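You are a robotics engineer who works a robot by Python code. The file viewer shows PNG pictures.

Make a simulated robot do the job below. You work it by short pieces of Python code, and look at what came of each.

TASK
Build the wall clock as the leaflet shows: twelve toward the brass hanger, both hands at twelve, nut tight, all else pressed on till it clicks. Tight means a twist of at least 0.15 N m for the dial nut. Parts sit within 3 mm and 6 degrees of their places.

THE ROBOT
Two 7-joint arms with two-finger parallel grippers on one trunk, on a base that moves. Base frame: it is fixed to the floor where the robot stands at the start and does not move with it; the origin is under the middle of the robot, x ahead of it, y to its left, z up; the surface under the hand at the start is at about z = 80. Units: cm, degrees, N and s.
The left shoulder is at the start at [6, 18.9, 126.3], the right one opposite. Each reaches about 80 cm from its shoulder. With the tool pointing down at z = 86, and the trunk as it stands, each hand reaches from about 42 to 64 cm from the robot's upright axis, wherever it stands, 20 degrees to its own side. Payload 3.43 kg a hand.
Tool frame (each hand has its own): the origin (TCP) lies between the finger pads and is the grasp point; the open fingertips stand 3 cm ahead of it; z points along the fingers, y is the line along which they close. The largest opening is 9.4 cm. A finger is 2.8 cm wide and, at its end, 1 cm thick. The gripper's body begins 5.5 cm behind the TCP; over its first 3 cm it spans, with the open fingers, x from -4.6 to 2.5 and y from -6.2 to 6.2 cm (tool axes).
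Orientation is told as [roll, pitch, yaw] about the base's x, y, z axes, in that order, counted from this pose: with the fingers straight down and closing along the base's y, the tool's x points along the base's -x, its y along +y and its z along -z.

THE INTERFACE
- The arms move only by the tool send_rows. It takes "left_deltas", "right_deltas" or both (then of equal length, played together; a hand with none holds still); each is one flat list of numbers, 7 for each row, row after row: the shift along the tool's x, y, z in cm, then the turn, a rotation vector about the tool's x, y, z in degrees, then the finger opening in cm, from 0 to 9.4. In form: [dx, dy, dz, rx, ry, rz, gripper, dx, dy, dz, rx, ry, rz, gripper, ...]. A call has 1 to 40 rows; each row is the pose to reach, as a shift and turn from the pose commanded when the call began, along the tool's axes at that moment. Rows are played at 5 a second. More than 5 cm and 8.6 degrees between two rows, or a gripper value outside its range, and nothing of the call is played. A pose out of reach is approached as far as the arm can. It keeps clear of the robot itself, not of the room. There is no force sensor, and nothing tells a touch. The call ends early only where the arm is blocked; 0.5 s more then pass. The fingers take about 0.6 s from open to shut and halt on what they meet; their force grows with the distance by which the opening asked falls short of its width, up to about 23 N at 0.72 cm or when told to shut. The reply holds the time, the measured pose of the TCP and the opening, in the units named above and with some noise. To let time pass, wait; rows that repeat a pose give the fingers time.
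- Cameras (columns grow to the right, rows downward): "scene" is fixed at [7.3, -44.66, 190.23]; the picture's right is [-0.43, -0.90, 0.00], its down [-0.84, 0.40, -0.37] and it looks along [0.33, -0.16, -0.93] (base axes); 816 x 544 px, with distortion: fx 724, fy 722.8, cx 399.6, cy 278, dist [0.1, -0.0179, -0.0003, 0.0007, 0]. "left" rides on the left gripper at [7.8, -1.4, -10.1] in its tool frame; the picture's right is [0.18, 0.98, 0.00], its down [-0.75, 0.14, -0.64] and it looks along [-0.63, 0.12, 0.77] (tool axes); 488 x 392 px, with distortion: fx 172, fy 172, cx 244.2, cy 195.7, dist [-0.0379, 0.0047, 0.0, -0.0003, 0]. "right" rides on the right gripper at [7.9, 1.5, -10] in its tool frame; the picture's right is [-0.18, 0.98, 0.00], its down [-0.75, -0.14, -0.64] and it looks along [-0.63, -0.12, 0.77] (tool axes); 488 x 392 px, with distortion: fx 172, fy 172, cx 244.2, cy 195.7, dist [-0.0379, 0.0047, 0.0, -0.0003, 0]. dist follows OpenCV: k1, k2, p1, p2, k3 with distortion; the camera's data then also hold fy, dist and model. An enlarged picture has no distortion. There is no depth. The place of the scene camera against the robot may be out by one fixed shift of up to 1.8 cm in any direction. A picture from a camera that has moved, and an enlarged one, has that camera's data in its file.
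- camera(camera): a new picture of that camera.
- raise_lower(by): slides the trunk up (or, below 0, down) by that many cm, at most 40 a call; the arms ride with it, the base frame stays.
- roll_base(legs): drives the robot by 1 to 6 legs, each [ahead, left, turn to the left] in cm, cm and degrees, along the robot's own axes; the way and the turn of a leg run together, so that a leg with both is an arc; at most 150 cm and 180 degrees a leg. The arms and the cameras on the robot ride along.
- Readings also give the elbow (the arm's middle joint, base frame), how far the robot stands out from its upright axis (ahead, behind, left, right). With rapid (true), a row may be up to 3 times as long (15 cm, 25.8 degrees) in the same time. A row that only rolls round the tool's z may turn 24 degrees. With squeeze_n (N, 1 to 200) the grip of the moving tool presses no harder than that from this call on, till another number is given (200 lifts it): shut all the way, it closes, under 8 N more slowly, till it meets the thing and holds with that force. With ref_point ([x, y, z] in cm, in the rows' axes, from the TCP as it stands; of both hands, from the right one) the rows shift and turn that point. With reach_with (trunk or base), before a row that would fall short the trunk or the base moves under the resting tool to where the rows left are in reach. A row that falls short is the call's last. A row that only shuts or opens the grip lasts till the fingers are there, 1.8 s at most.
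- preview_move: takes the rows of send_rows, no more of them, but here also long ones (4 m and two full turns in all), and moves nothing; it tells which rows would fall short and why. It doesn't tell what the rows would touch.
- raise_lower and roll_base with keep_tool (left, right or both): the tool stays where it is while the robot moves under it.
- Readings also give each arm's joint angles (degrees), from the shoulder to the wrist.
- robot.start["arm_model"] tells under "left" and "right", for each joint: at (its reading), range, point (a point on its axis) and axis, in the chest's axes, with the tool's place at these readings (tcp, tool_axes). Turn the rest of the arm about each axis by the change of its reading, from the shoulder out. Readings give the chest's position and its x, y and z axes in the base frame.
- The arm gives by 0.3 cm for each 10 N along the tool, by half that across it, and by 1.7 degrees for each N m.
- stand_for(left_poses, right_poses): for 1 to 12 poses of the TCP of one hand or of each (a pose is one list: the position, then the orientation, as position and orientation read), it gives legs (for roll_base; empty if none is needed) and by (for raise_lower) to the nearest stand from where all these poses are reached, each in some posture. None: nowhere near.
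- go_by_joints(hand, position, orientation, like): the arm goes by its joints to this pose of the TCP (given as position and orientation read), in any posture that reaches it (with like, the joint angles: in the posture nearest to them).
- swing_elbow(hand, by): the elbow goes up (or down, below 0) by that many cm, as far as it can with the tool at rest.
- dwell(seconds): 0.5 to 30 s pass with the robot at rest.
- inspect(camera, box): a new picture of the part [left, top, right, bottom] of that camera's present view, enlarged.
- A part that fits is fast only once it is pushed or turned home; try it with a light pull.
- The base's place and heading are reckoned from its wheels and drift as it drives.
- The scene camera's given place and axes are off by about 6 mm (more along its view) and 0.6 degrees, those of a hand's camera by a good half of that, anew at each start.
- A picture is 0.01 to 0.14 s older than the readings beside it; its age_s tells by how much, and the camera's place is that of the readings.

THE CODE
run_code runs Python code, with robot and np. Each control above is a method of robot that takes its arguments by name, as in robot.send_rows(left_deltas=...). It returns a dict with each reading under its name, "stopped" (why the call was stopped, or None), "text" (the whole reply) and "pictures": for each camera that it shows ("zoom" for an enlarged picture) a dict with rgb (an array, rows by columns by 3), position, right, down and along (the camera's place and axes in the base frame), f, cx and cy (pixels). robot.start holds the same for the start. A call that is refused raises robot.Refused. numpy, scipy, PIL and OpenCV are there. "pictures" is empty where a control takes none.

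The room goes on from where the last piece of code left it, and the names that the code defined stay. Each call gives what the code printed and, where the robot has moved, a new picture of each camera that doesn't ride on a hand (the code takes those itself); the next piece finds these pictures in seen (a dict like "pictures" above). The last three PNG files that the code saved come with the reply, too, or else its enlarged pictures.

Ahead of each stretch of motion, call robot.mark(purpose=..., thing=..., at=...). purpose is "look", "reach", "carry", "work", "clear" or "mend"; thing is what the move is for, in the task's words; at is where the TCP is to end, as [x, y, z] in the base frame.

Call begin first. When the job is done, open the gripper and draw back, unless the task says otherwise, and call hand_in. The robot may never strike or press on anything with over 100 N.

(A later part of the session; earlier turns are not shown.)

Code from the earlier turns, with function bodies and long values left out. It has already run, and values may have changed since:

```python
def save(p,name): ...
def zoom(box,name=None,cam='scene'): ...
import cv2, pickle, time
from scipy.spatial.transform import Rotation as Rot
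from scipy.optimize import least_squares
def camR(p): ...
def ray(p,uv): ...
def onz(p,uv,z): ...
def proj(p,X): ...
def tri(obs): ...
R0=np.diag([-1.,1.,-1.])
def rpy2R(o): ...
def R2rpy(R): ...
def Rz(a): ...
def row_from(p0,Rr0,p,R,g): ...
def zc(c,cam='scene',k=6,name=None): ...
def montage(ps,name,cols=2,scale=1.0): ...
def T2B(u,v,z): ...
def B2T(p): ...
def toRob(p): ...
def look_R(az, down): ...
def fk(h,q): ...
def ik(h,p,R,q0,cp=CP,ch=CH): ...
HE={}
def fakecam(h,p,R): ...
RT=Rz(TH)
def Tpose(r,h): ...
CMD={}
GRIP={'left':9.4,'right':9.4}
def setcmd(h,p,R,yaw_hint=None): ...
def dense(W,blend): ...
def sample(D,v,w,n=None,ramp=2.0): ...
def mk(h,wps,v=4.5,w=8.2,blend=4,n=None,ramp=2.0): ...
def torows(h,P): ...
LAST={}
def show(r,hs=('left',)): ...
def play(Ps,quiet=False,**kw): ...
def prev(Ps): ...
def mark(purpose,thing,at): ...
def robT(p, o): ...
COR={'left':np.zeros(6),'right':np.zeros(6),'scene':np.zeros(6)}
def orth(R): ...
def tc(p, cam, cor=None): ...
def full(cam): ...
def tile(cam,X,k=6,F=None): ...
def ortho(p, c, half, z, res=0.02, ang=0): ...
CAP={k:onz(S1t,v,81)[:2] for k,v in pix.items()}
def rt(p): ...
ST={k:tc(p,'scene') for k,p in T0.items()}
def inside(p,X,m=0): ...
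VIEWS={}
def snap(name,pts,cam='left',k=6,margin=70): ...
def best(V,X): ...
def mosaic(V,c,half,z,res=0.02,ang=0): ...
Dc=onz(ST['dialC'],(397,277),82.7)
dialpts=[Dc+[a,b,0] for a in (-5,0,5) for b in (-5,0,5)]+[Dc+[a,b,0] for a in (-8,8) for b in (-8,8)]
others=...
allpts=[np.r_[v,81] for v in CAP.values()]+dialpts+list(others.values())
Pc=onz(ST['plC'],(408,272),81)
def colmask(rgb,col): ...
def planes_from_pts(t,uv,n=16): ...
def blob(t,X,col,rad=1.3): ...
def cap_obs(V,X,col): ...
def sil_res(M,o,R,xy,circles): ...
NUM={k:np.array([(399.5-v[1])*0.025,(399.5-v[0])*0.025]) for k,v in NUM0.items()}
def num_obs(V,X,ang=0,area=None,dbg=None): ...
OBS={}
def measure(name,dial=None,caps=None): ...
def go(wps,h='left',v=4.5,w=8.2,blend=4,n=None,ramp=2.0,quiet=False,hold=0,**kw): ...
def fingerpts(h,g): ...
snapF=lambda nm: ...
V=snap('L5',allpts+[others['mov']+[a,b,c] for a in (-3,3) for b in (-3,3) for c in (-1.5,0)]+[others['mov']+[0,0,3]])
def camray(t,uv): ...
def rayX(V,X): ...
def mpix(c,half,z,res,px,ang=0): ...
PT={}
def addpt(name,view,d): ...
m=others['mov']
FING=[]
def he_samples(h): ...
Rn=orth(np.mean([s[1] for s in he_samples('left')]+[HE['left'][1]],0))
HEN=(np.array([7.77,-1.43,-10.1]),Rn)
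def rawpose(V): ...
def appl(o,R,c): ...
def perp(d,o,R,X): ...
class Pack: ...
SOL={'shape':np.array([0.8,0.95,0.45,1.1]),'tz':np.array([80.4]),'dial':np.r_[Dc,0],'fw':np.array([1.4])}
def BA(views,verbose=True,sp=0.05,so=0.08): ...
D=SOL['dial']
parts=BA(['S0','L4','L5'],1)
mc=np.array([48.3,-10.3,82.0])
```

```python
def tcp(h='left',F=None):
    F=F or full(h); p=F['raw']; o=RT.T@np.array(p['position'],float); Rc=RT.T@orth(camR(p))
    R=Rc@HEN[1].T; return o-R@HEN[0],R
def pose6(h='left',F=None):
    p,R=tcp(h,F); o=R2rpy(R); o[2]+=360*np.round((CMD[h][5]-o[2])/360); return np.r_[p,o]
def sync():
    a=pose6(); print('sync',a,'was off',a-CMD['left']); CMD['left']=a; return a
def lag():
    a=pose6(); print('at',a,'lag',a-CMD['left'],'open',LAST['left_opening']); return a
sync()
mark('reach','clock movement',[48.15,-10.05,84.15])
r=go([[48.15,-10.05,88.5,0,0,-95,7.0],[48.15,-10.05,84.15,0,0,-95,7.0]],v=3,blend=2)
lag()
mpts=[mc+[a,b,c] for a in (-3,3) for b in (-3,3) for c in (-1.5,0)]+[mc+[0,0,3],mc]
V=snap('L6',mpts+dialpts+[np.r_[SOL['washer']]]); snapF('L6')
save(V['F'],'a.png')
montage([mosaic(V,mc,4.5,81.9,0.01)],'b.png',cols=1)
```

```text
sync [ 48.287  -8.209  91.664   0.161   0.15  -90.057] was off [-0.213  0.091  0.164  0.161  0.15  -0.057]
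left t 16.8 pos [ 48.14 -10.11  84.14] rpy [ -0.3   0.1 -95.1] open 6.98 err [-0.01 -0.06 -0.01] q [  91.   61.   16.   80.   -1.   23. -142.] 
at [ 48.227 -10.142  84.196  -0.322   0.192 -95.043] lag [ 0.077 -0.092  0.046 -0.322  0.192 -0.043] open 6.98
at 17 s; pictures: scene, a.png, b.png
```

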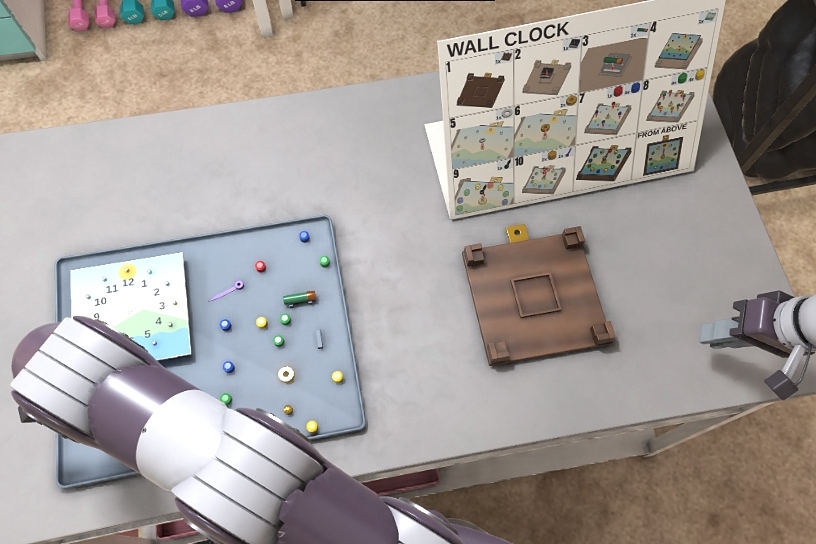

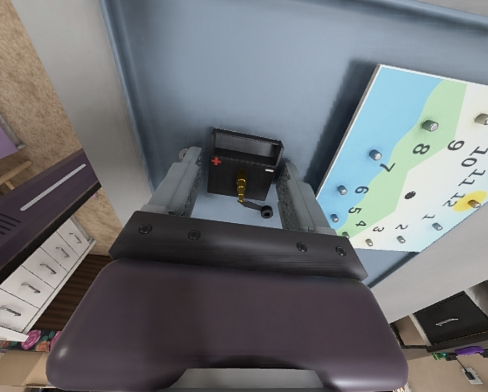

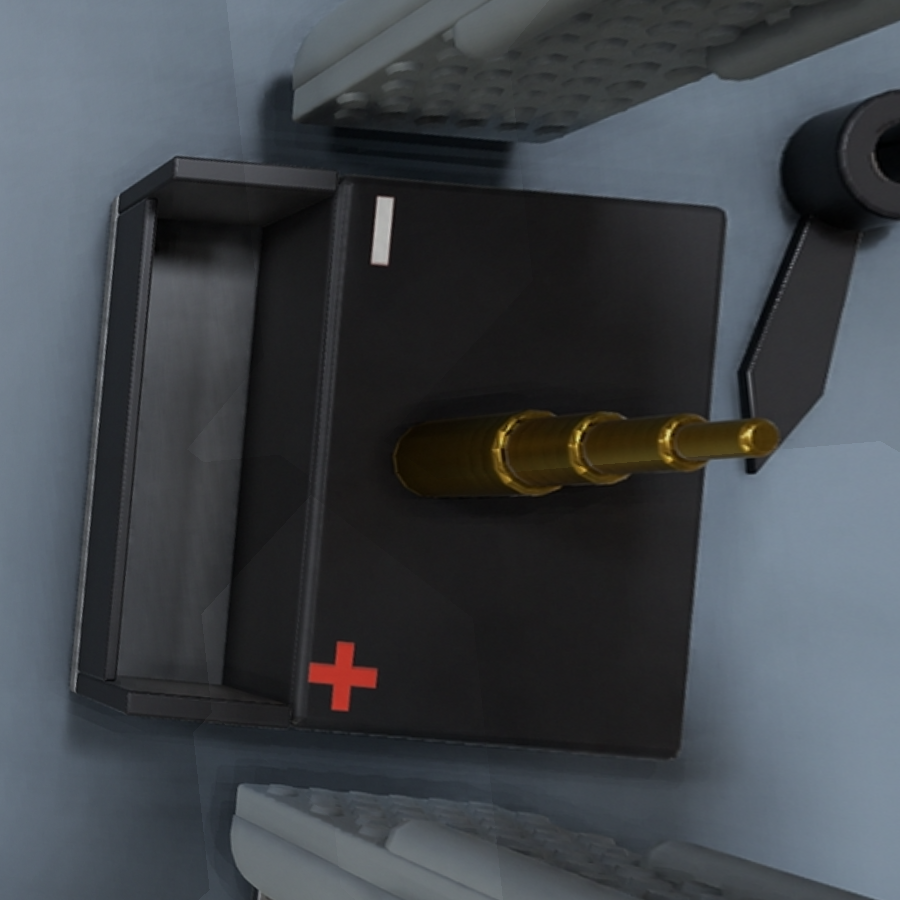

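```python
D=SOL['dial']; measure('L6',(D[:3],D[3]),caps=[])
for nm,a,b in [('plus',(333.5,677),(343,677)),('minus',(373,236),(382,231)),('tip',(638,436),(761,438))]:
    PT[nm]=[]; SOL.pop(nm,None)
addv=[]
COR_l5=None
# the L5 flat picture was made with the same corrections as now, at z 82.0; the L6 one at z 81.9
for nm,a,b in [('plus',(333.5,677),(343,677)),('minus',(373,236),(382,231)),('tip',(638,436),(761,438))]:
    addpt(nm,'L5',rayX(VIEWS['L5'],mpix(mc,4.5,82,0.01,a))); addpt(nm,'L6',rayX(VIEWS['L6'],mpix(mc,4.5,81.9,0.01,b)))
steps=[rayX(VIEWS['L6'],mpix(mc,4.5,81.9,0.01,b)) for b in [(433,458),(531,452),(603,447),(688,442),(761,438)]]
parts=BA(['S0','L4','L5','L6'],1,sp=0.03,so=0.05)
F=rt(VIEWS['L6']['F'])
for d in steps:
    w=camR(F)@d; s=(SOL['tip'][1]-F['position'][1])/w[1]; print(F['position']+s*w)
def grip(g,h='left',rows=1,**kw):
    P=np.repeat(np.r_[CMD[h],g][None],rows,0); return play({h:P},**kw)
mark('reach','clock movement',CMD['left'])
r=grip(0); lag()
V=snap('L7',mpts)
montage([mosaic(V,mc,4.5,81.9,0.01)],'b.png',cols=1)
```

```text
L6 [] [12, 1, 2, 3, 4, 5, 6, 9]
left [ 0.15   0.027 -0.033  0.066  0.118 -0.256] +- [0.03 0.03 0.06 0.06 0.09 0.09]
scene [ 1.851 -0.29   2.175  0.176  0.503  1.063] +- [0.24 0.27 0.22 0.13 0.13 0.11]
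shape [0.789 1.07  0.45  1.22 ] +- [0.   0.03 0.03 0.1 ]
tz [80.329] +- [0.07]
dial [ 63.558 -10.349  82.624  -1.117] +- [0.04 0.04 0.07 0.12]
fw [1.33] +- [0.02]
nL4 [-0.    -0.002 -0.01   0.002 -0.009 -0.007] +- [0.03 0.03 0.03 0.05 0.04 0.04]
nL5 [ 0.011  0.013  0.001 -0.001  0.016  0.004] +- [0.02 0.02 0.02 0.04 0.04 0.04]
nL6 [-0.006 -0.012  0.007  0.003  0.001 -0.003] +- [0.02 0.03 0.02 0.04 0.04 0.04]
washer [43.307 -9.866 80.361] +- [0.04 0.05 0.08]
plus [46.055 -9.085 82.151] +- [0.04 0.15 0.3 ]
minus [50.447 -9.525 82.047] +- [0.07 0.17 0.32]
tip [48.186 -9.987 85.728] +- [0.04 0.12 0.17]
{'prior': 0.6, 'noiseL4': 0.16, 'noiseL5': 0.27, 'noiseL6': 0.2, 'S0cap': 0.38, 'S0num': 0.19, 'L4cap': 0.49, 'L4num': 0.18, 'L5cap': 0.3, 'L5num': 0.28, 'L6num': 0.16, 'gauge': 0.0, 'pt': 0.06, 'fing': 0.41}
[48.205 -9.987 82.137]
[48.201 -9.987 83.496]
[48.203 -9.987 84.317]
[48.198 -9.987 85.14 ]
[48.192 -9.987 85.746]
left t 17.8 pos [ 48.13 -10.1   84.12] rpy [  0.    0.1 -94.9] open 5.52 err [-0.02 -0.05 -0.03] q [  91.   61.   17.   80.   -0.   23. -143.] 
at [ 48.228 -10.142  84.109  -0.109   0.135 -95.122] lag [ 0.078 -0.092 -0.041 -0.109  0.135 -0.122] open 5.52
at 18 s; pictures: scene, b.png
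```

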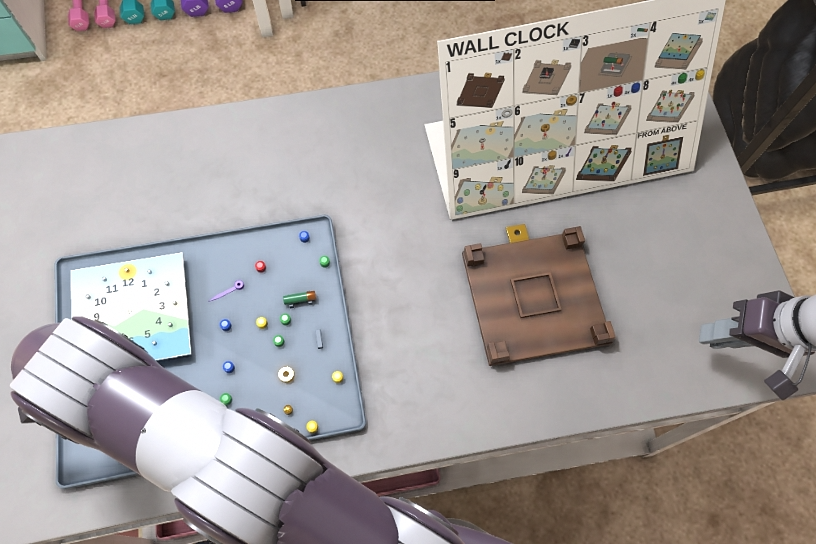

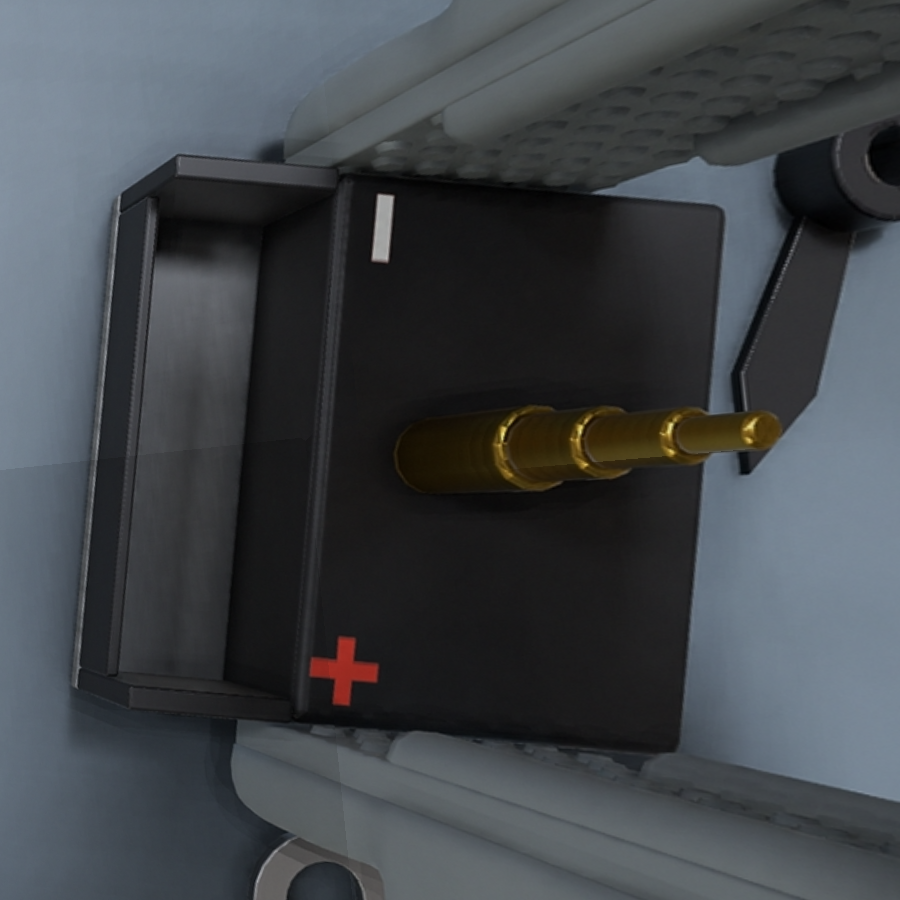

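```python
ST={k:rt(p) for k,p in ST.items()}
Sn=snap('S7',[np.r_[Pc[:2],81.4]],'scene')
Pc=np.array([54.9,-73.0,81.4])
im=mosaic(Sn,Pc,4,81.4,0.01); save({'rgb':im},'a.png')
mark('carry','clock movement',[54.8,-73.2,89.5])
r=go([[48.15,-10.05,91,0,0,-95],[53,-60,92.5,0,0,-15],[54.8,-73.2,89.5,0,0,-1]],blend=[3,8])
sync()
platepts=[Pc+[a,b,0] for a in (-3,0,3) for b in (-3,0,3)]+[Pc+[a,b,1.7] for a in (-8.5,8.5) for b in (-8.5,8.5)]+[Pc+[11,0,-0.7]]
p,R=tcp()
V=snap('L8',platepts+[p+R@[a,b,2.2] for a in (-2,2) for b in (-2,2)]+[p+R@[0,0,-1.5]])
snap('R8',platepts+[p+R@[a,b,3.5] for a in (-2.8,2.8) for b in (-2.8,2.8)],'right')
save(V['F'],'b.png')
montage([mosaic(VIEWS['S0'],Pc,11,81.4,0.025),mosaic(V,Pc,11,81.4,0.025)],'c.png')
```

```text
left t 21.8 pos [ 54.7  -73.43  89.52] rpy [ 0.1  0.3 -1.3] open 5.52 err [-0.1  -0.23  0.02] q [ 2. 56. 14. 77.  0. 32. 39.] 
sync [ 54.701 -73.386  89.663   0.18    0.381  -1.255] was off [-0.099 -0.186  0.163  0.18   0.381 -0.255]
at 22 s; pictures: scene, a.png, b.png, c.png
```

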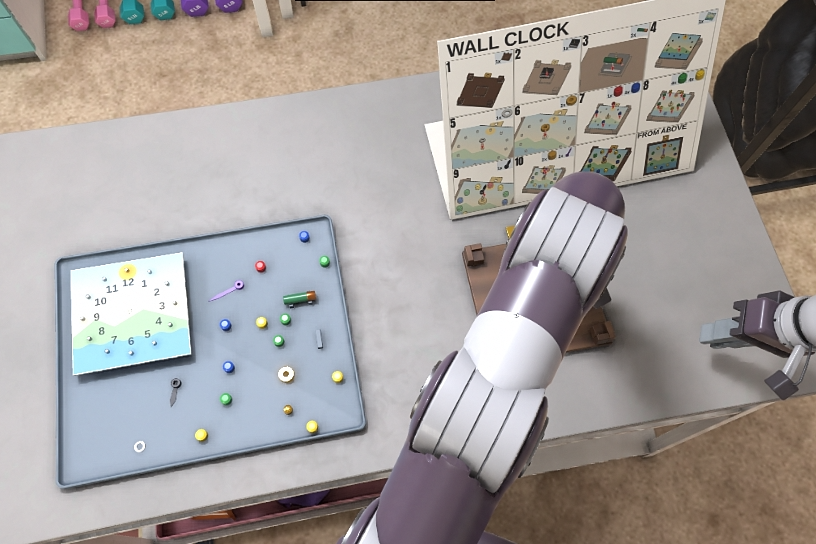

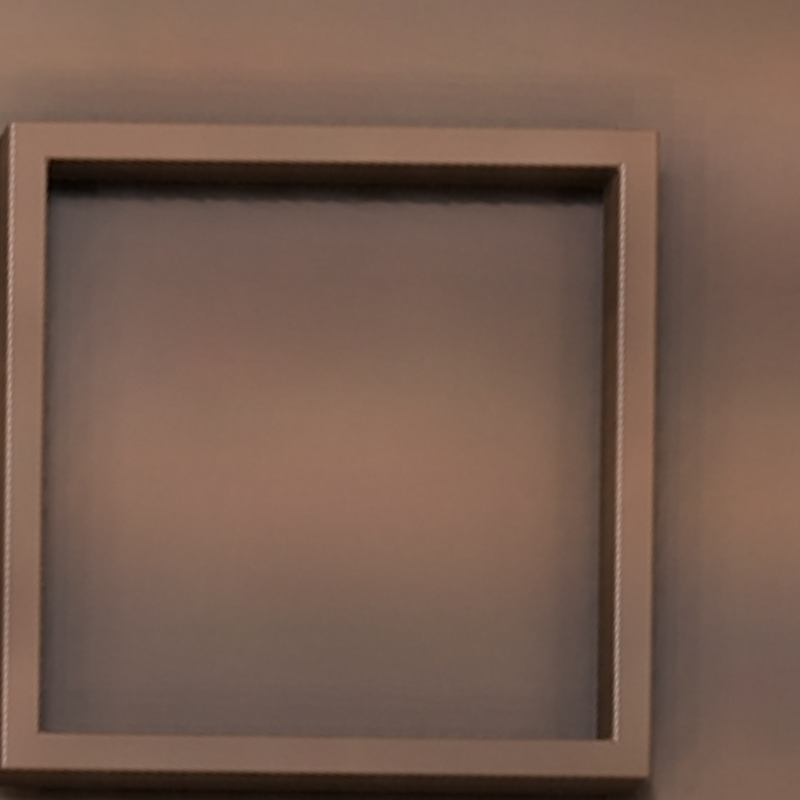

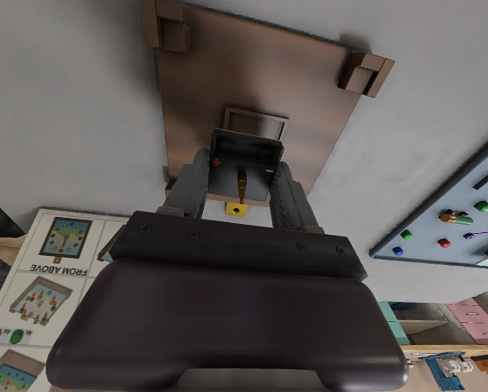

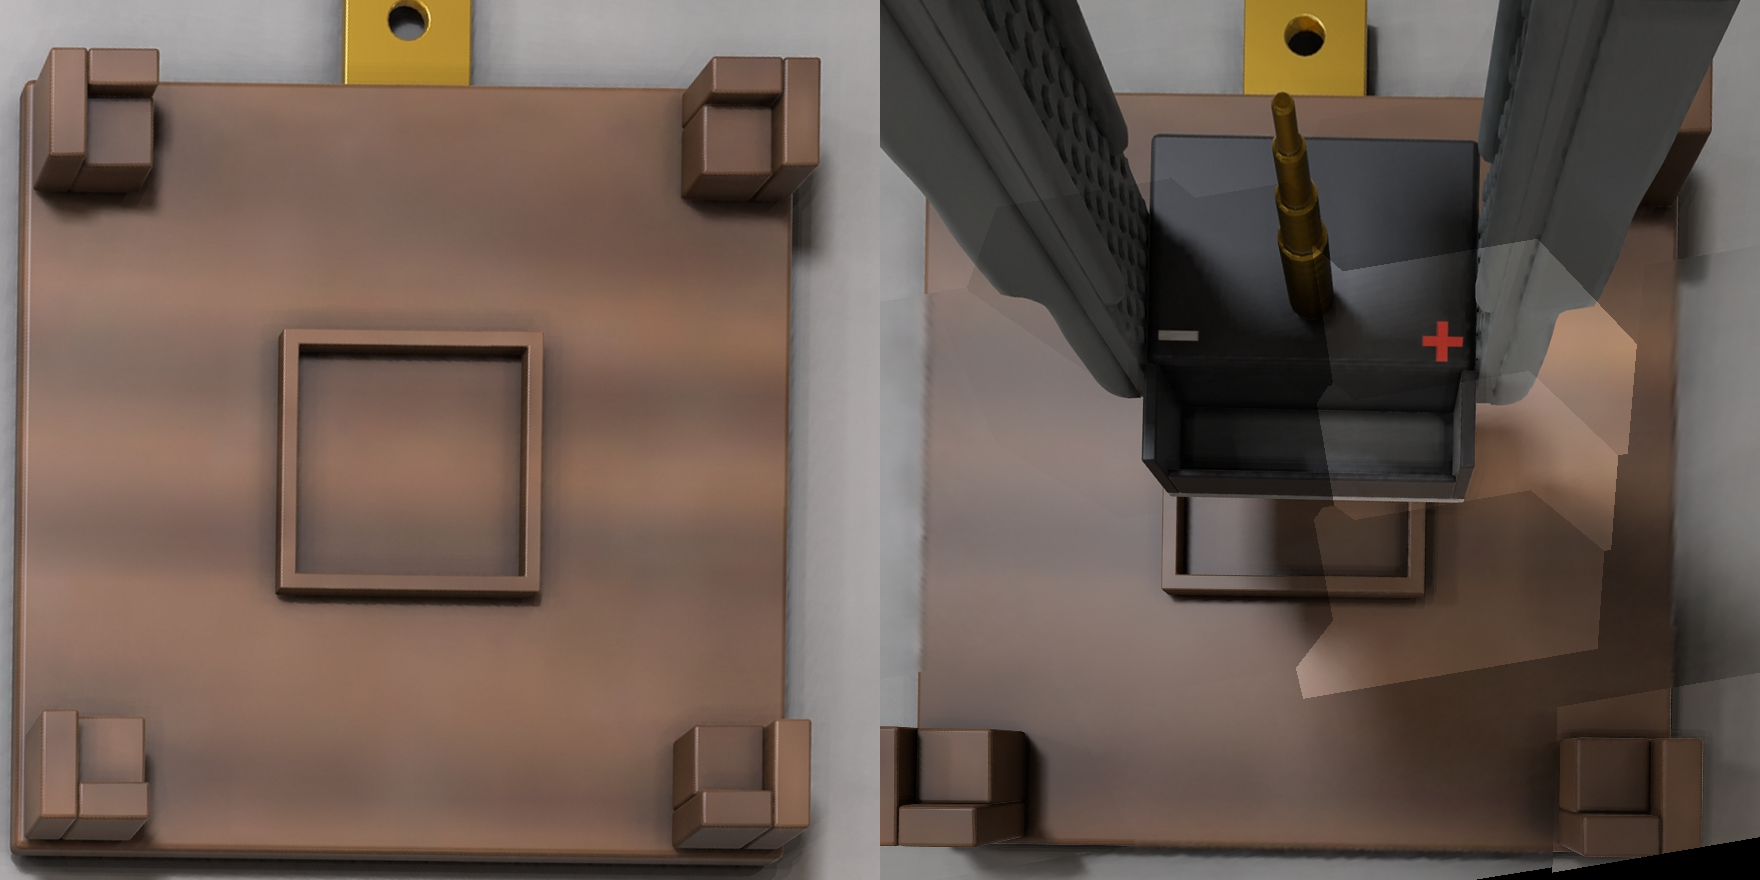

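```python
Pc=np.array([54.37,-72.3,81.4])
montage([mosaic(VIEWS['S0'],Pc,4,81.4,0.01),mosaic(VIEWS['L8'],Pc,4,81.4,0.01)],'a.png')
Pc2=Pc+[-0.7,-0.7,0]
montage([mosaic(VIEWS['R8'],Pc,12,81.4,0.02)],'b.png',cols=1)
def patches(X,views,half=1.5,res=0.0075): return [mosaic(VIEWS[v],X,half,X[2],res) for v in views]
PP={'hang':np.array([65.4,-72.3,80.4]),'pBL':np.array([45.9,-63.7,83.2]),'pBR':np.array([45.7,-80.7,83.2])}
montage(sum([patches(X,['S0','L8','R8'],2,0.01) for X in PP.values()],[]),'c.png',cols=3)
```

```text
at 22 s; pictures: a.png, b.png, c.png
```

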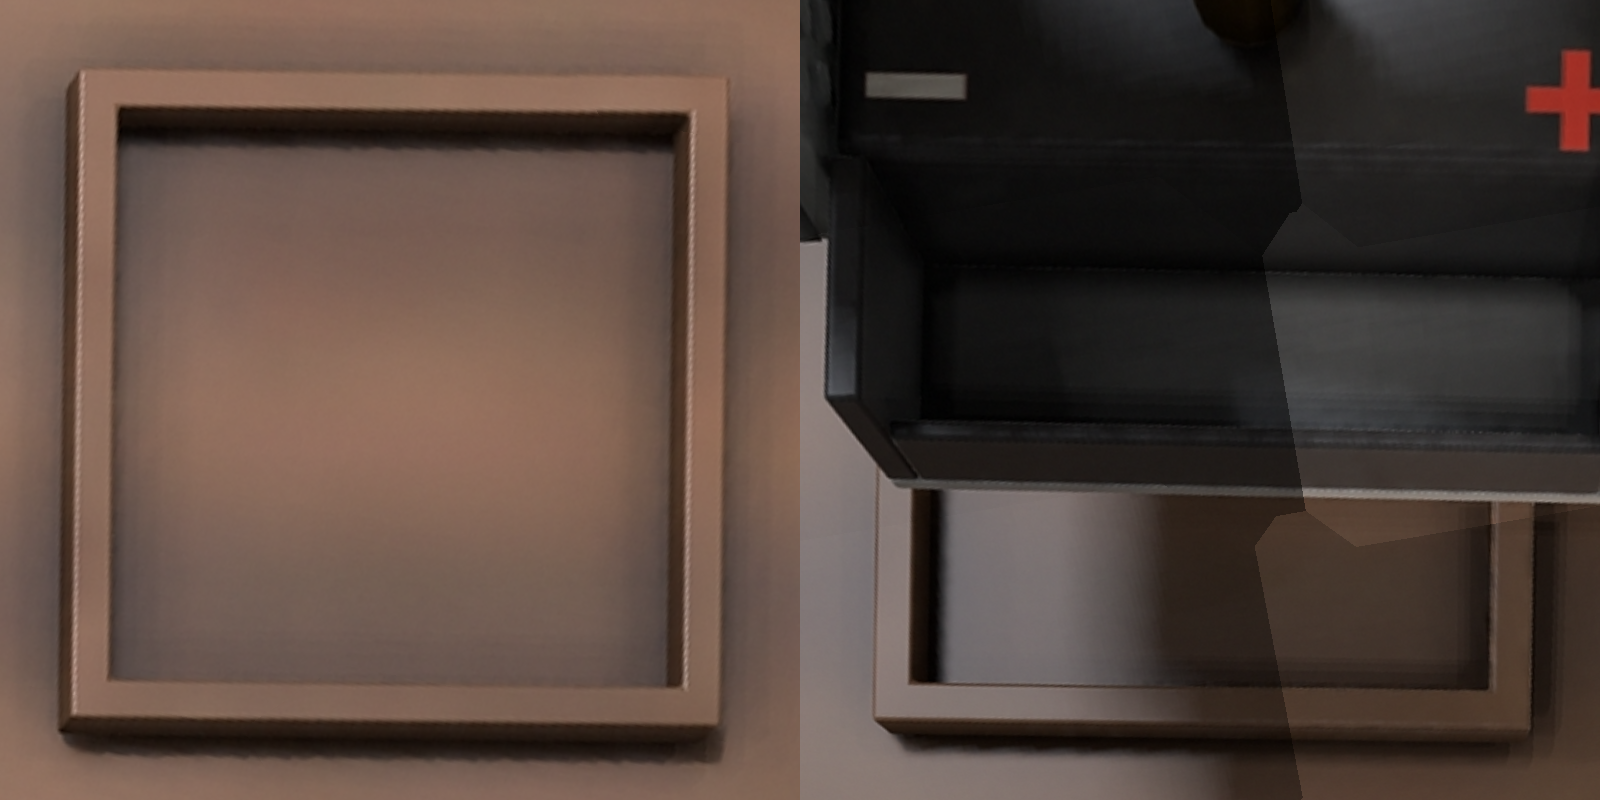

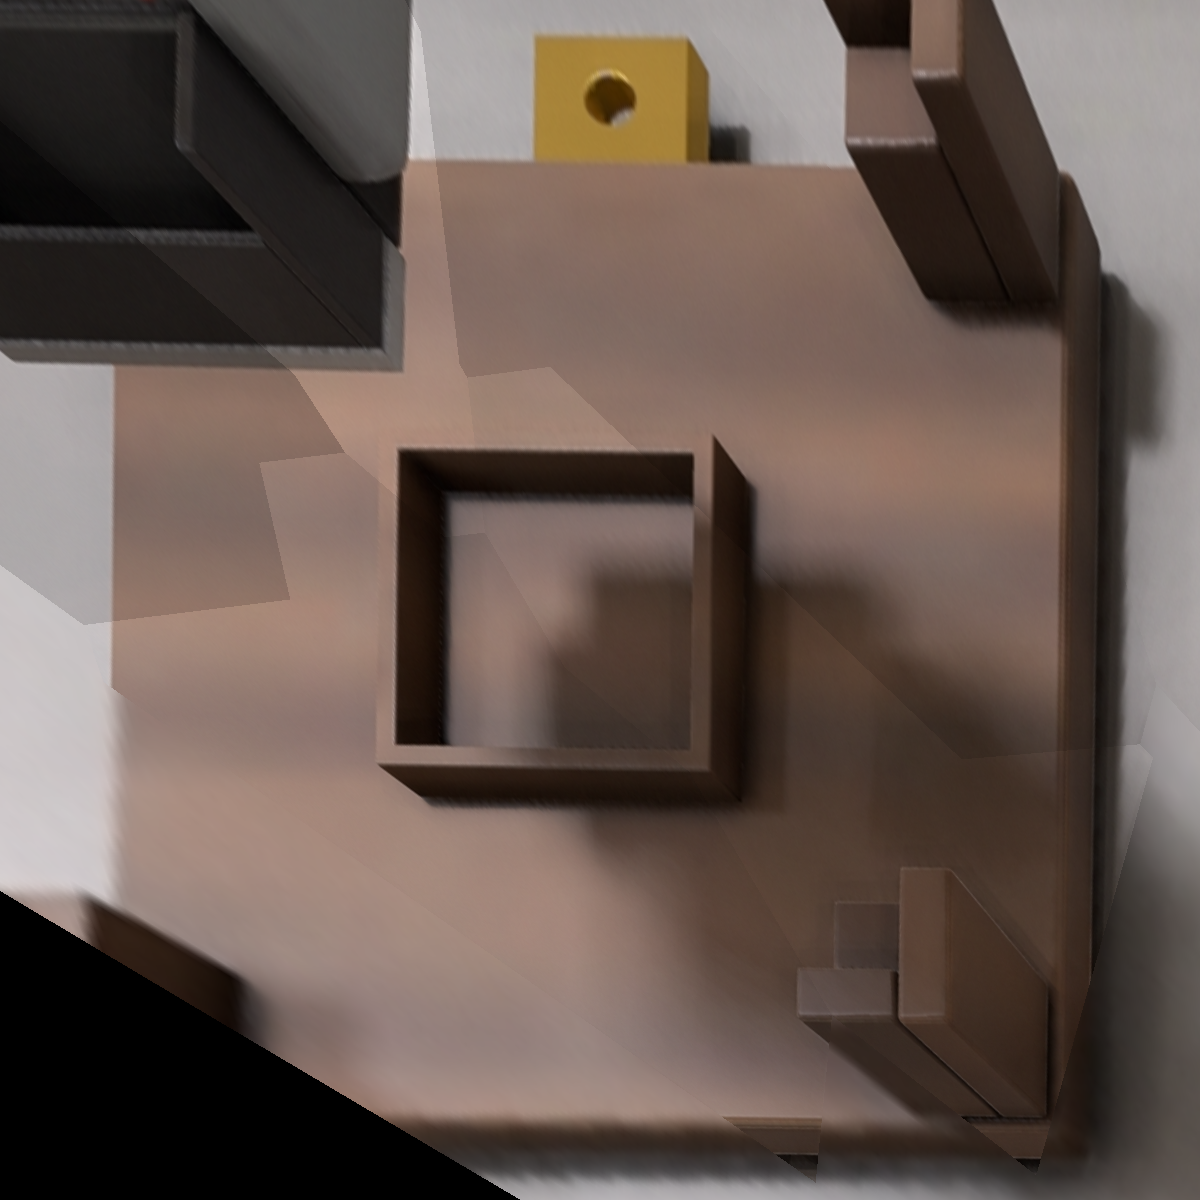

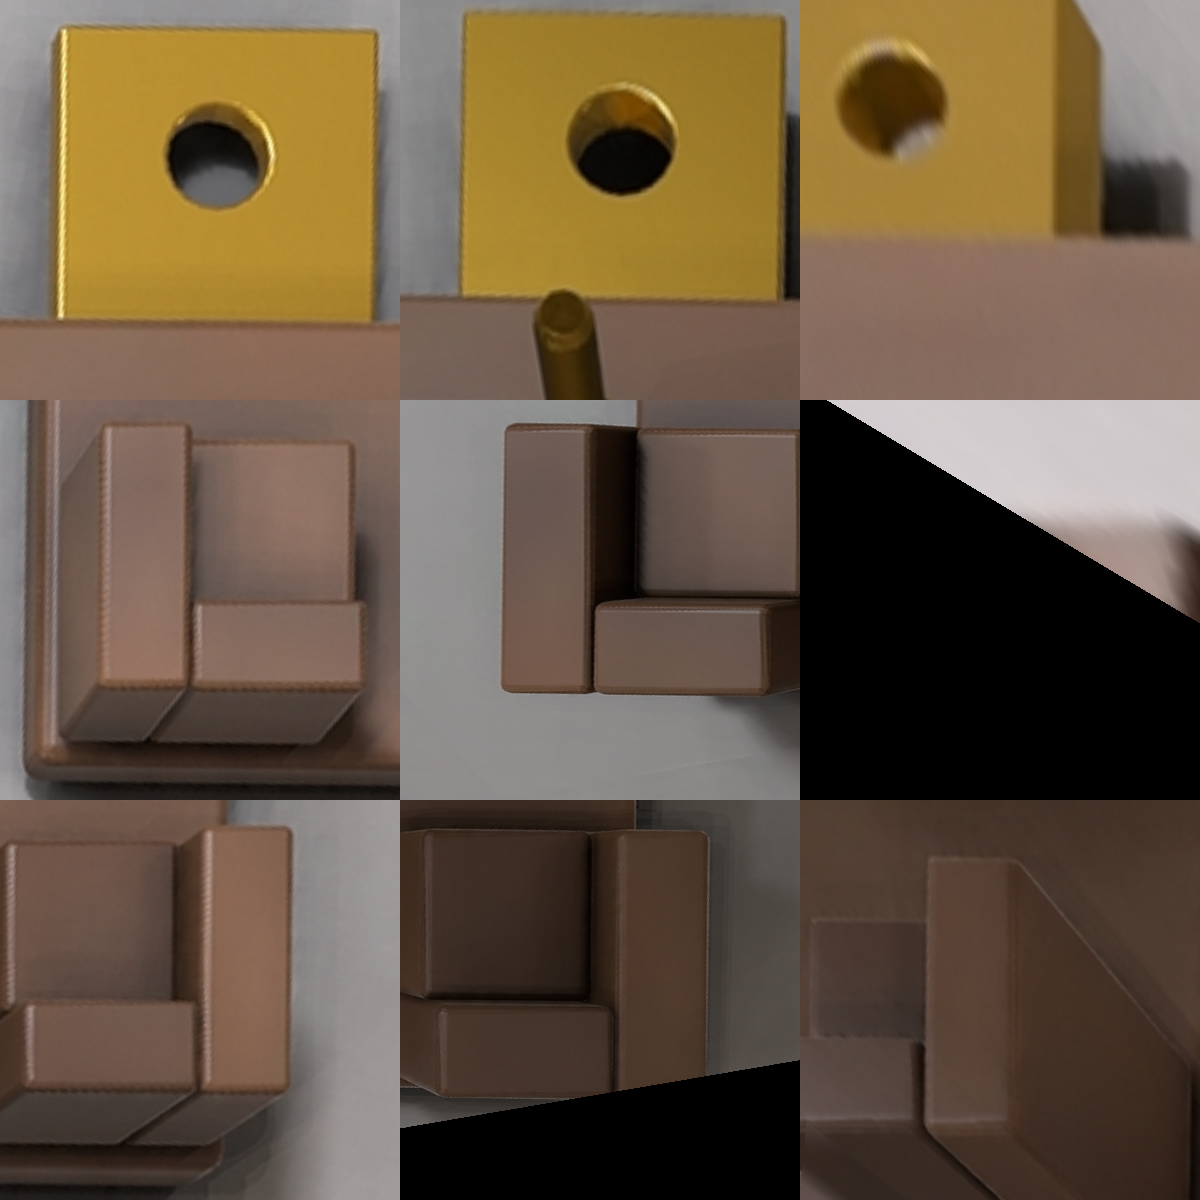

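```python
def addm(name,view,c,half,res,px): addpt(name,view,rayX(VIEWS[view],mpix(c,half,c[2],res,px)))
for nm,a,b,c in [('fiTL',(117,105),None,(398,449)),('fiTR',(692,111),None,(694,453)),('fiBR',(685,689),(691,690),(691,748)),('fiBL',(109,680),(110,683),(396,744)),('foBL',(73,716),(74,718),(378,764)),('foBR',(720,724),(727,727),(710,769))]:
    addm(nm,'S0',Pc,4,0.01,a)
    if b: addm(nm,'L8',Pc,4,0.01,b)
    addm(nm,'R8',Pc2,12,0.02,c)
for nm,obs in [('hang',[(221,155),(222,139),(92,98)]),('pBL',[(145.5,155),(148,159),None]),('pBR',[(250,27),(264,32),(174,57.5)])]:
    for v,px in zip(['S0','L8','R8'],obs):
        if px: addm(nm,v,PP[nm],2,0.01,px)
V=VIEWS['L8']; V['tiles']+=[]
OBS['L8']={}; OBS['R8']={}
# far caps seen from here
for k in ('b1','g1','red','g2','y1'):
    X=np.r_[CAP[k],81]
    if inside(rt(V['F']),X,6): V['tiles'].append(tile('left',X))
measure('L8',None,caps=['b1','g1','red'])
SOL['nR8']=np.zeros(6)
src=None
parts=BA(['S0','L4','L5','L6','L8','R8'],1,sp=0.03,so=0.05)
```

```text
L8 ['b1', 'g1', 'red'] []
left [ 0.144  0.018 -0.049  0.031  0.136 -0.252] +- [0.03 0.03 0.06 0.05 0.06 0.06]
scene [ 1.766 -0.167  2.04   0.241  0.56   1.079] +- [0.2  0.24 0.13 0.12 0.09 0.05]
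shape [0.789 1.061 0.456 1.315] +- [0.   0.02 0.03 0.03]
tz [80.332] +- [0.06]
dial [ 63.571 -10.344  82.624  -1.122] +- [0.03 0.03 0.06 0.06]
fw [1.332] +- [0.02]
nL4 [-0.005  0.    -0.015  0.001 -0.03   0.01 ] +- [0.02 0.02 0.02 0.04 0.04 0.03]
nL5 [ 0.012  0.011 -0.001  0.014  0.012  0.014] +- [0.02 0.02 0.02 0.04 0.04 0.04]
nL6 [-0.004 -0.014  0.012  0.013 -0.004 -0.   ] +- [0.02 0.02 0.02 0.04 0.04 0.04]
nL8 [ 0.002 -0.004 -0.002 -0.022  0.031 -0.032] +- [0.03 0.03 0.03 0.05 0.05 0.04]
nR8 [ 0.599  0.406  0.904  0.416 -0.644  0.353] +- [0.22 0.15 0.2  0.3  0.37 0.27]
washer [43.304 -9.857 80.358] +- [0.04 0.05 0.07]
plus [46.054 -9.072 82.158] +- [0.04 0.15 0.3 ]
minus [50.447 -9.515 82.049] +- [0.07 0.17 0.32]
tip [48.184 -9.976 85.73 ] +- [0.04 0.12 0.17]
fiTL [ 57.318 -69.539  81.359] +- [0.06 0.04 0.08]
fiTR [ 57.262 -75.306  81.311] +- [0.06 0.05 0.09]
fiBR [ 51.457 -75.21   81.389] +- [0.06 0.04 0.09]
fiBL [ 51.536 -69.429  81.426] +- [0.05 0.04 0.09]
foBL [ 51.173 -69.063  81.424] +- [0.05 0.04 0.09]
foBR [ 51.093 -75.563  81.373] +- [0.06 0.04 0.09]
hang [ 65.685 -72.517  80.794] +- [0.08 0.05 0.11]
pBL [ 46.301 -63.193  83.232] +- [0.05 0.04 0.07]
pBR [ 47.352 -81.138  83.68 ] +- [0.06 0.06 0.12]
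{'prior': 1.2, 'noiseL4': 0.34, 'noiseL5': 0.28, 'noiseL6': 0.28, 'noiseL8': 0.41, 'S0cap': 0.38, 'S0num': 0.2, 'L4cap': 0.49, 'L4num': 0.21, 'L5cap': 0.35, 'L5num': 0.3, 'L6num': 0.16, 'L8cap': 0.92, 'gauge': 0.0, 'pt': 0.7, 'fing': 0.42}
at 22 s; pictures: 222_zoom.png, 224_zoom.png, 226_zoom.png
```

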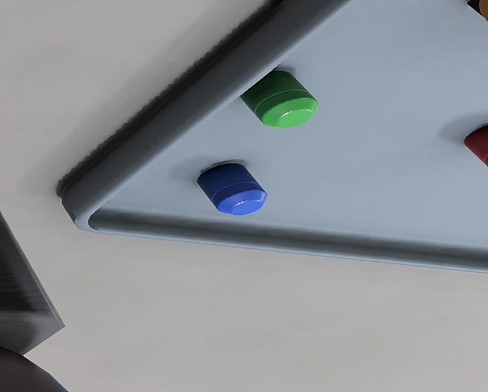

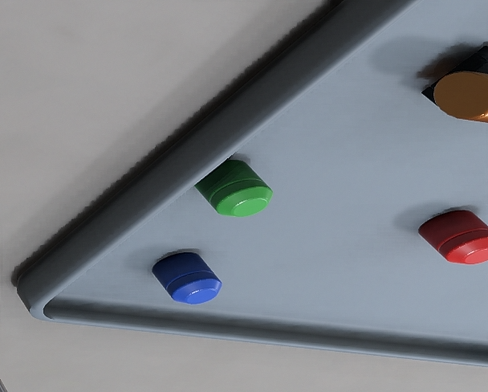

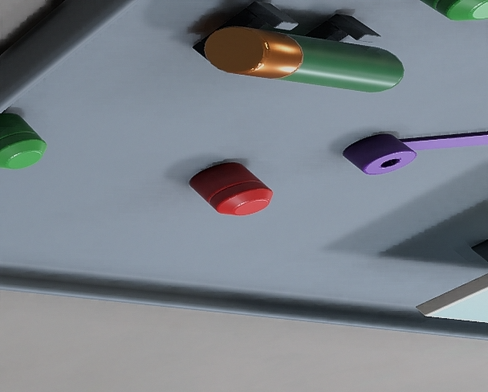

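```python
def toolview(V):
    # the same pictures with the camera given in a level frame fixed to the tool: x = -tool x, y = tool y, z = -tool z
    p,R=tcp('left',V['F']); Q=R0@R.T
    def cv(t):
        t=rt(t); d=dict(t); d.update(position=Q@(t['position']-p),right=Q@t['right'],down=Q@t['down'],along=Q@t['along'],fixed=True); return d
    return {'F':cv(V['F']),'tiles':[cv(t) for t in V['tiles']],'cam':'left'}
def rt(p): return p if p.get('fixed') else tc(p['raw'],p['cam'])
def gridim(im,half,res,step=1.0,col=(0,255,255),gamma=1.0):
    im=(255*(im/255.)**gamma).astype(np.uint8).copy(); n=im.shape[0]; a=(n-1)/2
    for k in np.arange(-np.floor(half/step),np.floor(half/step)+1):
        x=int(round(a+k*step/res)); ov=im.copy()
        cv2.line(ov,(x,0),(x,n),col,1); cv2.line(ov,(0,x),(n,x),col,1); im=cv2.addWeighted(ov,0.6 if k==0 else 0.25,im,0.4 if k==0 else 0.75,0)
    return im
TV=toolview(VIEWS['L8'])
montage([gridim(mosaic(TV,[0,0],4,-2.0,0.01),4,0.01,2.8,gamma=0.6),gridim(mosaic(TV,[0,0],4,-3.8,0.01),4,0.01,2.8,gamma=0.6)],'a.png')
```

```text
at 22 s; pictures: a.png
```

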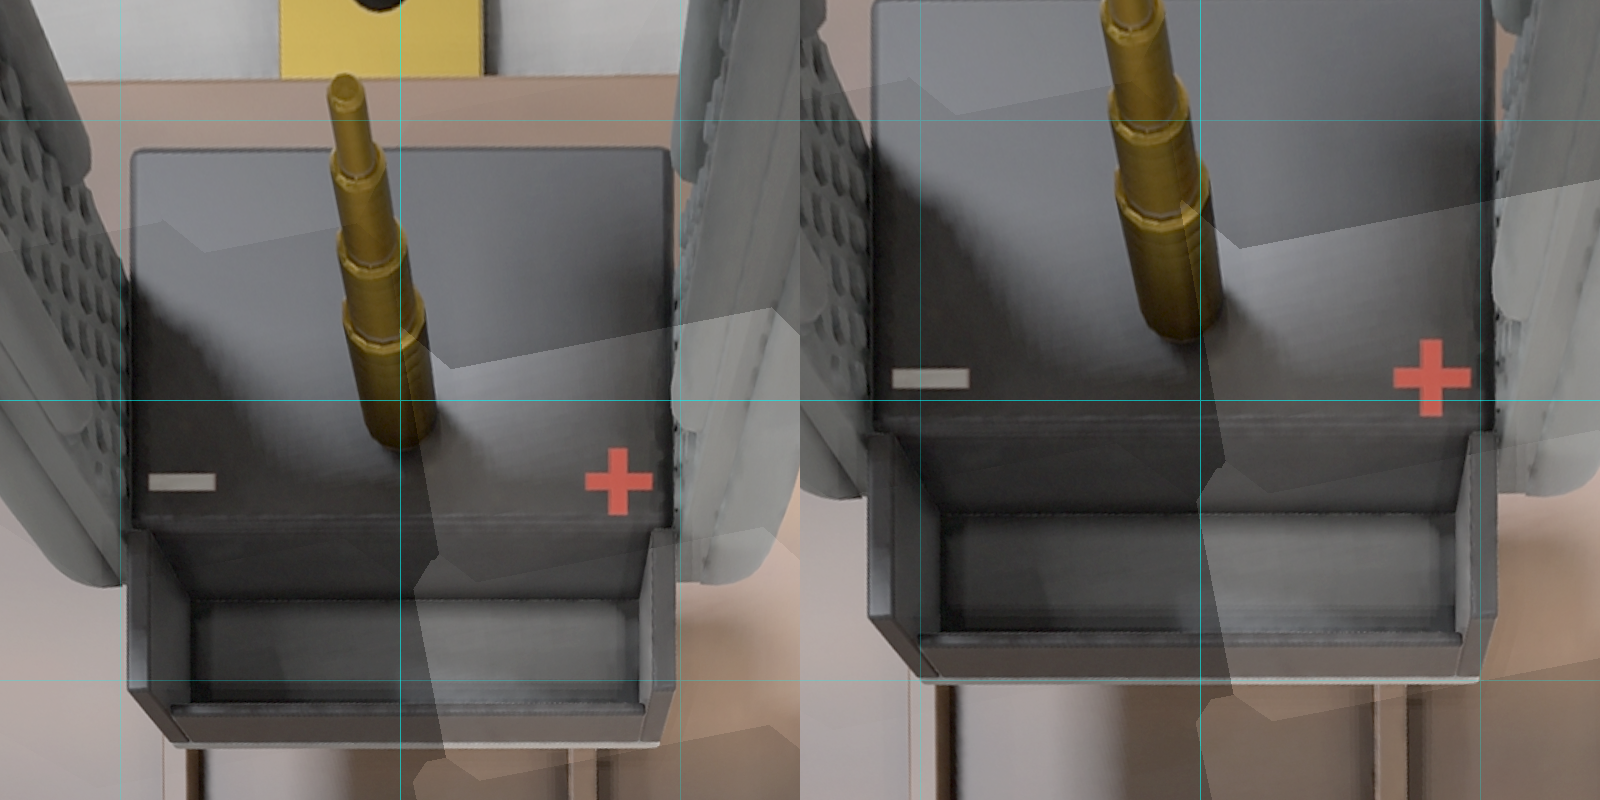

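```python
mark('carry','clock movement',[54.45,-72.35,84.6])
r=go([[54.45,-72.35,87,0,0,-1.0],[54.45,-72.35,85.5,0,0,-1.0]],v=2.5,blend=1)
a=lag()
p,R=tcp()
V=snap('L9',[Pc+[a_,b,0] for a_ in (-3,0) for b in (-3,0,3)]+[Pc+[-8.5,b,1.7] for b in (-8.5,8.5)]+[Pc+[11,0,-0.7]])
Vr=snap('R9',[Pc+[a_,b,0.5] for a_ in (-3,3) for b in (-3,3)],'right')
montage([gridim(mosaic(V,Pc,4,81.4,0.01),4,0.01,2.9,gamma=0.7)],'a.png',cols=1)
montage(Vr['tiles'],'b.png',scale=1.5)
```

```text
left t 23.0 pos [ 54.55 -72.14  85.43] rpy [-0.2 -0.2 -0.8] open 5.52 err [ 0.1   0.21 -0.07] q [ 3. 61. 16. 75.  0. 27. 38.] 
at [ 54.483 -72.234  85.434  -0.186  -0.209  -0.889] lag [ 0.033  0.116 -0.066 -0.186 -0.209  0.111] open 5.52
at 23 s; pictures: scene, a.png, b.png
```

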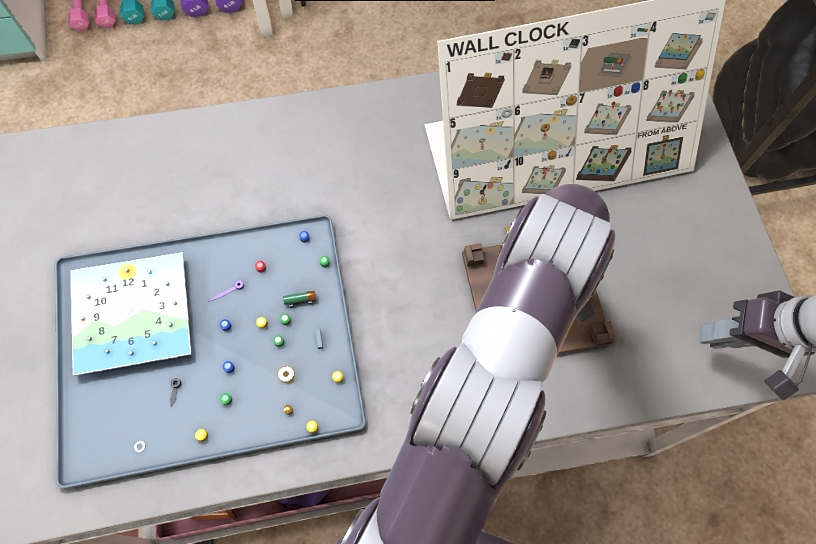

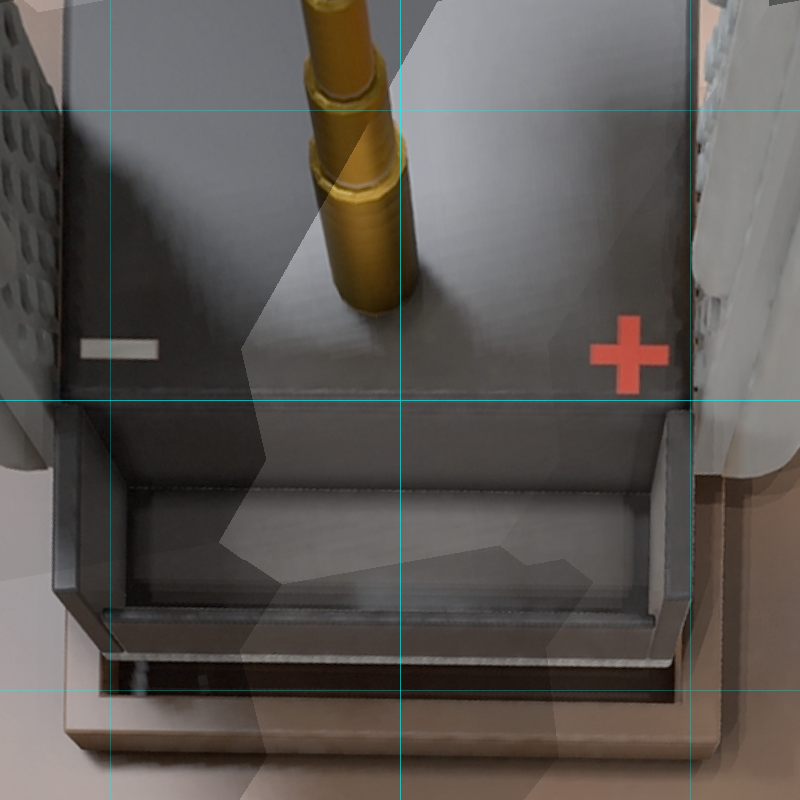

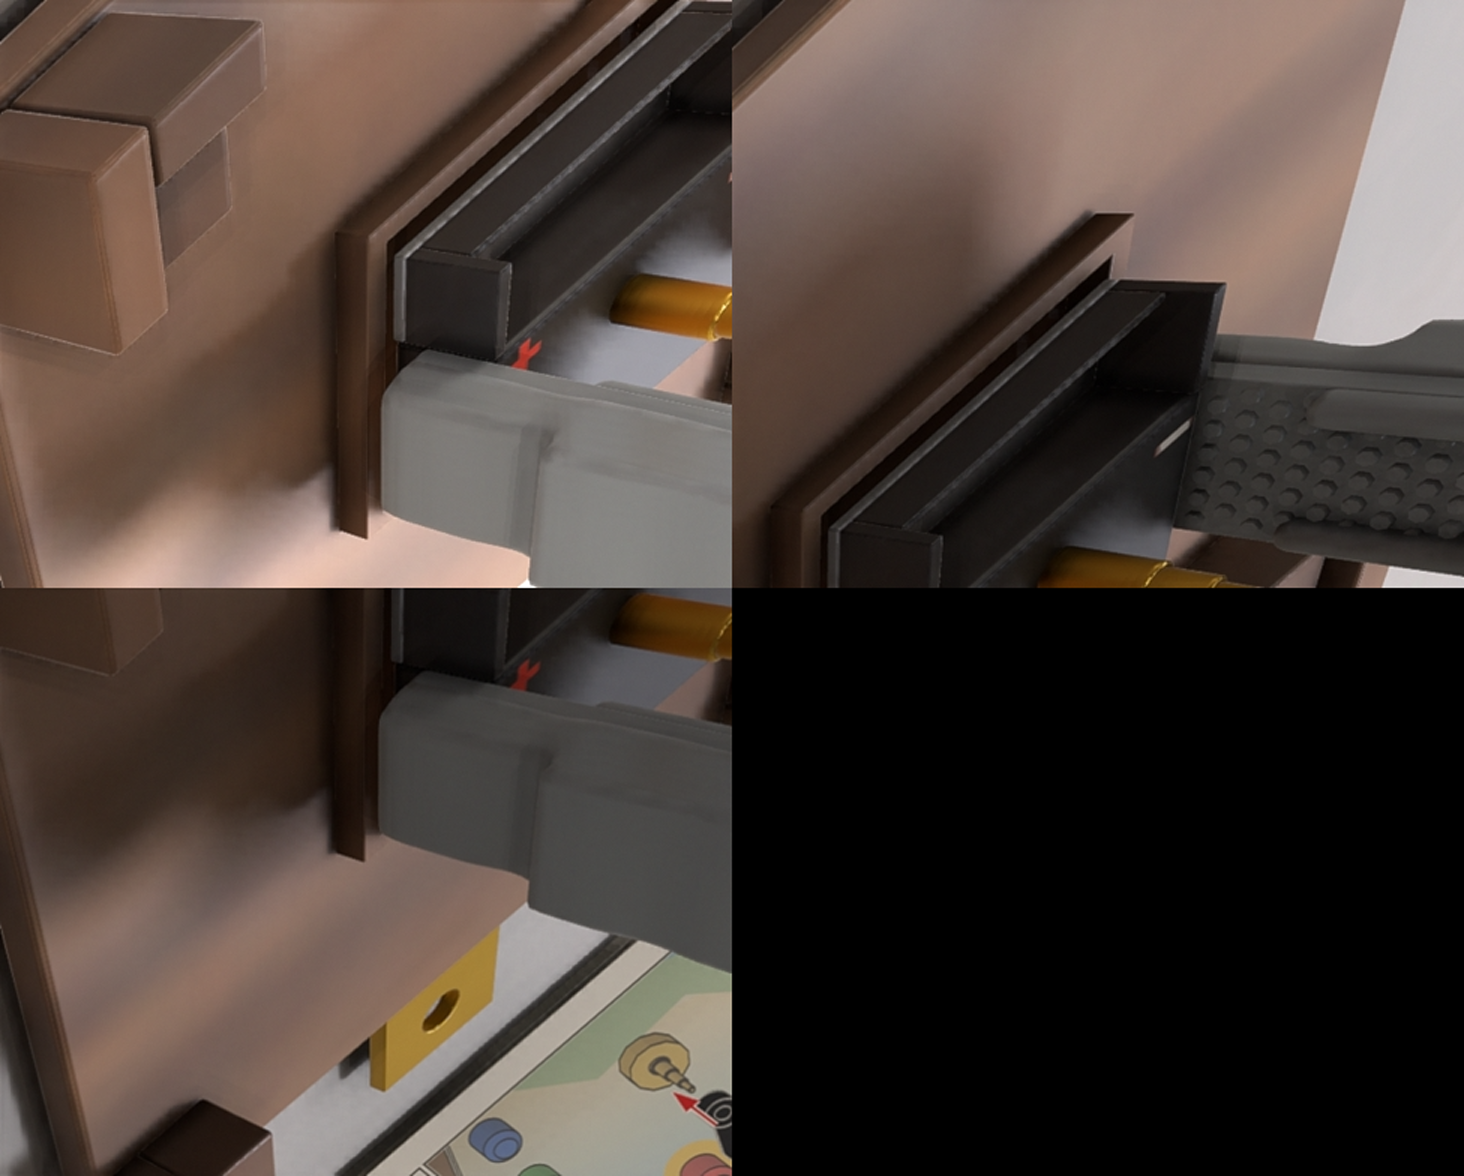

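```python
def rel(du=0,dv=0,dz=0,dyaw=0,g=None,base=None):
    b=CMD['left'] if base is None else base
    return np.r_[b+[du,dv,dz,0,0,dyaw],GRIP['left'] if g is None else g]
mark('work','clock movement',rel(-0.15,0,-0.95))
r=go([rel(-0.15,0,-0.1),rel(-0.15,0,-0.95)],v=0.5,blend=0.1)
lag()
def upright(t,X,half=3,res=0.01):
    # the picture turned to look at X with the vertical up; scale is true at X
    t=rt(t); X=np.array(X,float); f=X-t['position']; f/=np.linalg.norm(f); rr=np.cross(f,[0,0,1.]); rr/=np.linalg.norm(rr); up=np.cross(rr,f)
    n=int(round(2*half/res)); a=(np.arange(n)-(n-1)/2)*res; A,B=np.meshgrid(a,-a)
    return X+A.ravel()[:,None]*rr+B.ravel()[:,None]*up,n
def side(V,X,half=3,res=0.01):
    P,n=upright(V['F'],X,half,res); out=np.zeros((n,n,3),np.uint8); sc=np.full((n,n),-1e9)
    for t in [V['F']]+V['tiles']:
        t=rt(t); uv=proj(t,P).astype(np.float32).reshape(n,n,2); H,W=t['rgb'].shape[:2]
        m=np.minimum(np.minimum(uv[...,0],W-1-uv[...,0]),np.minimum(uv[...,1],H-1-uv[...,1]))
        m=np.where(m>0,m*(1e-3 if 'dist' in t else 1),-1e9)
        im=cv2.remap(np.asarray(t['rgb']).astype(np.uint8),uv[...,0],uv[...,1],cv2.INTER_CUBIC); k=m>sc; out[k]=im[k]; sc=np.maximum(sc,m)
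    return out
COR['right']=SOL['nR8'].copy()
def lookmov(n):
    V=snap('L'+n,[Pc+[a_,b,0] for a_ in (-3,0) for b in (-3,0,3)])
    Vr=snap('R'+n,[Pc+[a_,b,0.5] for a_ in (-3,3) for b in (-3,3)],'right')
    montage([gridim(mosaic(V,Pc,4,81.4,0.01),4,0.01,2.9,gamma=0.7),gridim(side(Vr,Pc+[-1.5,-1.5,0],4,0.01),4,0.01,1,gamma=0.7)],'a.png')
lookmov('10')
```

```text
left t 24.1 pos [ 54.36 -72.36  84.91] rpy [-0.2 -0.6 -0.8] open 5.55 err [ 0.06 -0.01  0.36] q [ 3. 62. 16. 75. -1. 27. 40.] 
at [ 54.299 -72.251  84.906  -0.205  -0.668  -0.775] lag [-0.001  0.099  0.356 -0.205 -0.668  0.225] open 5.55
at 24 s; pictures: scene, a.png
```

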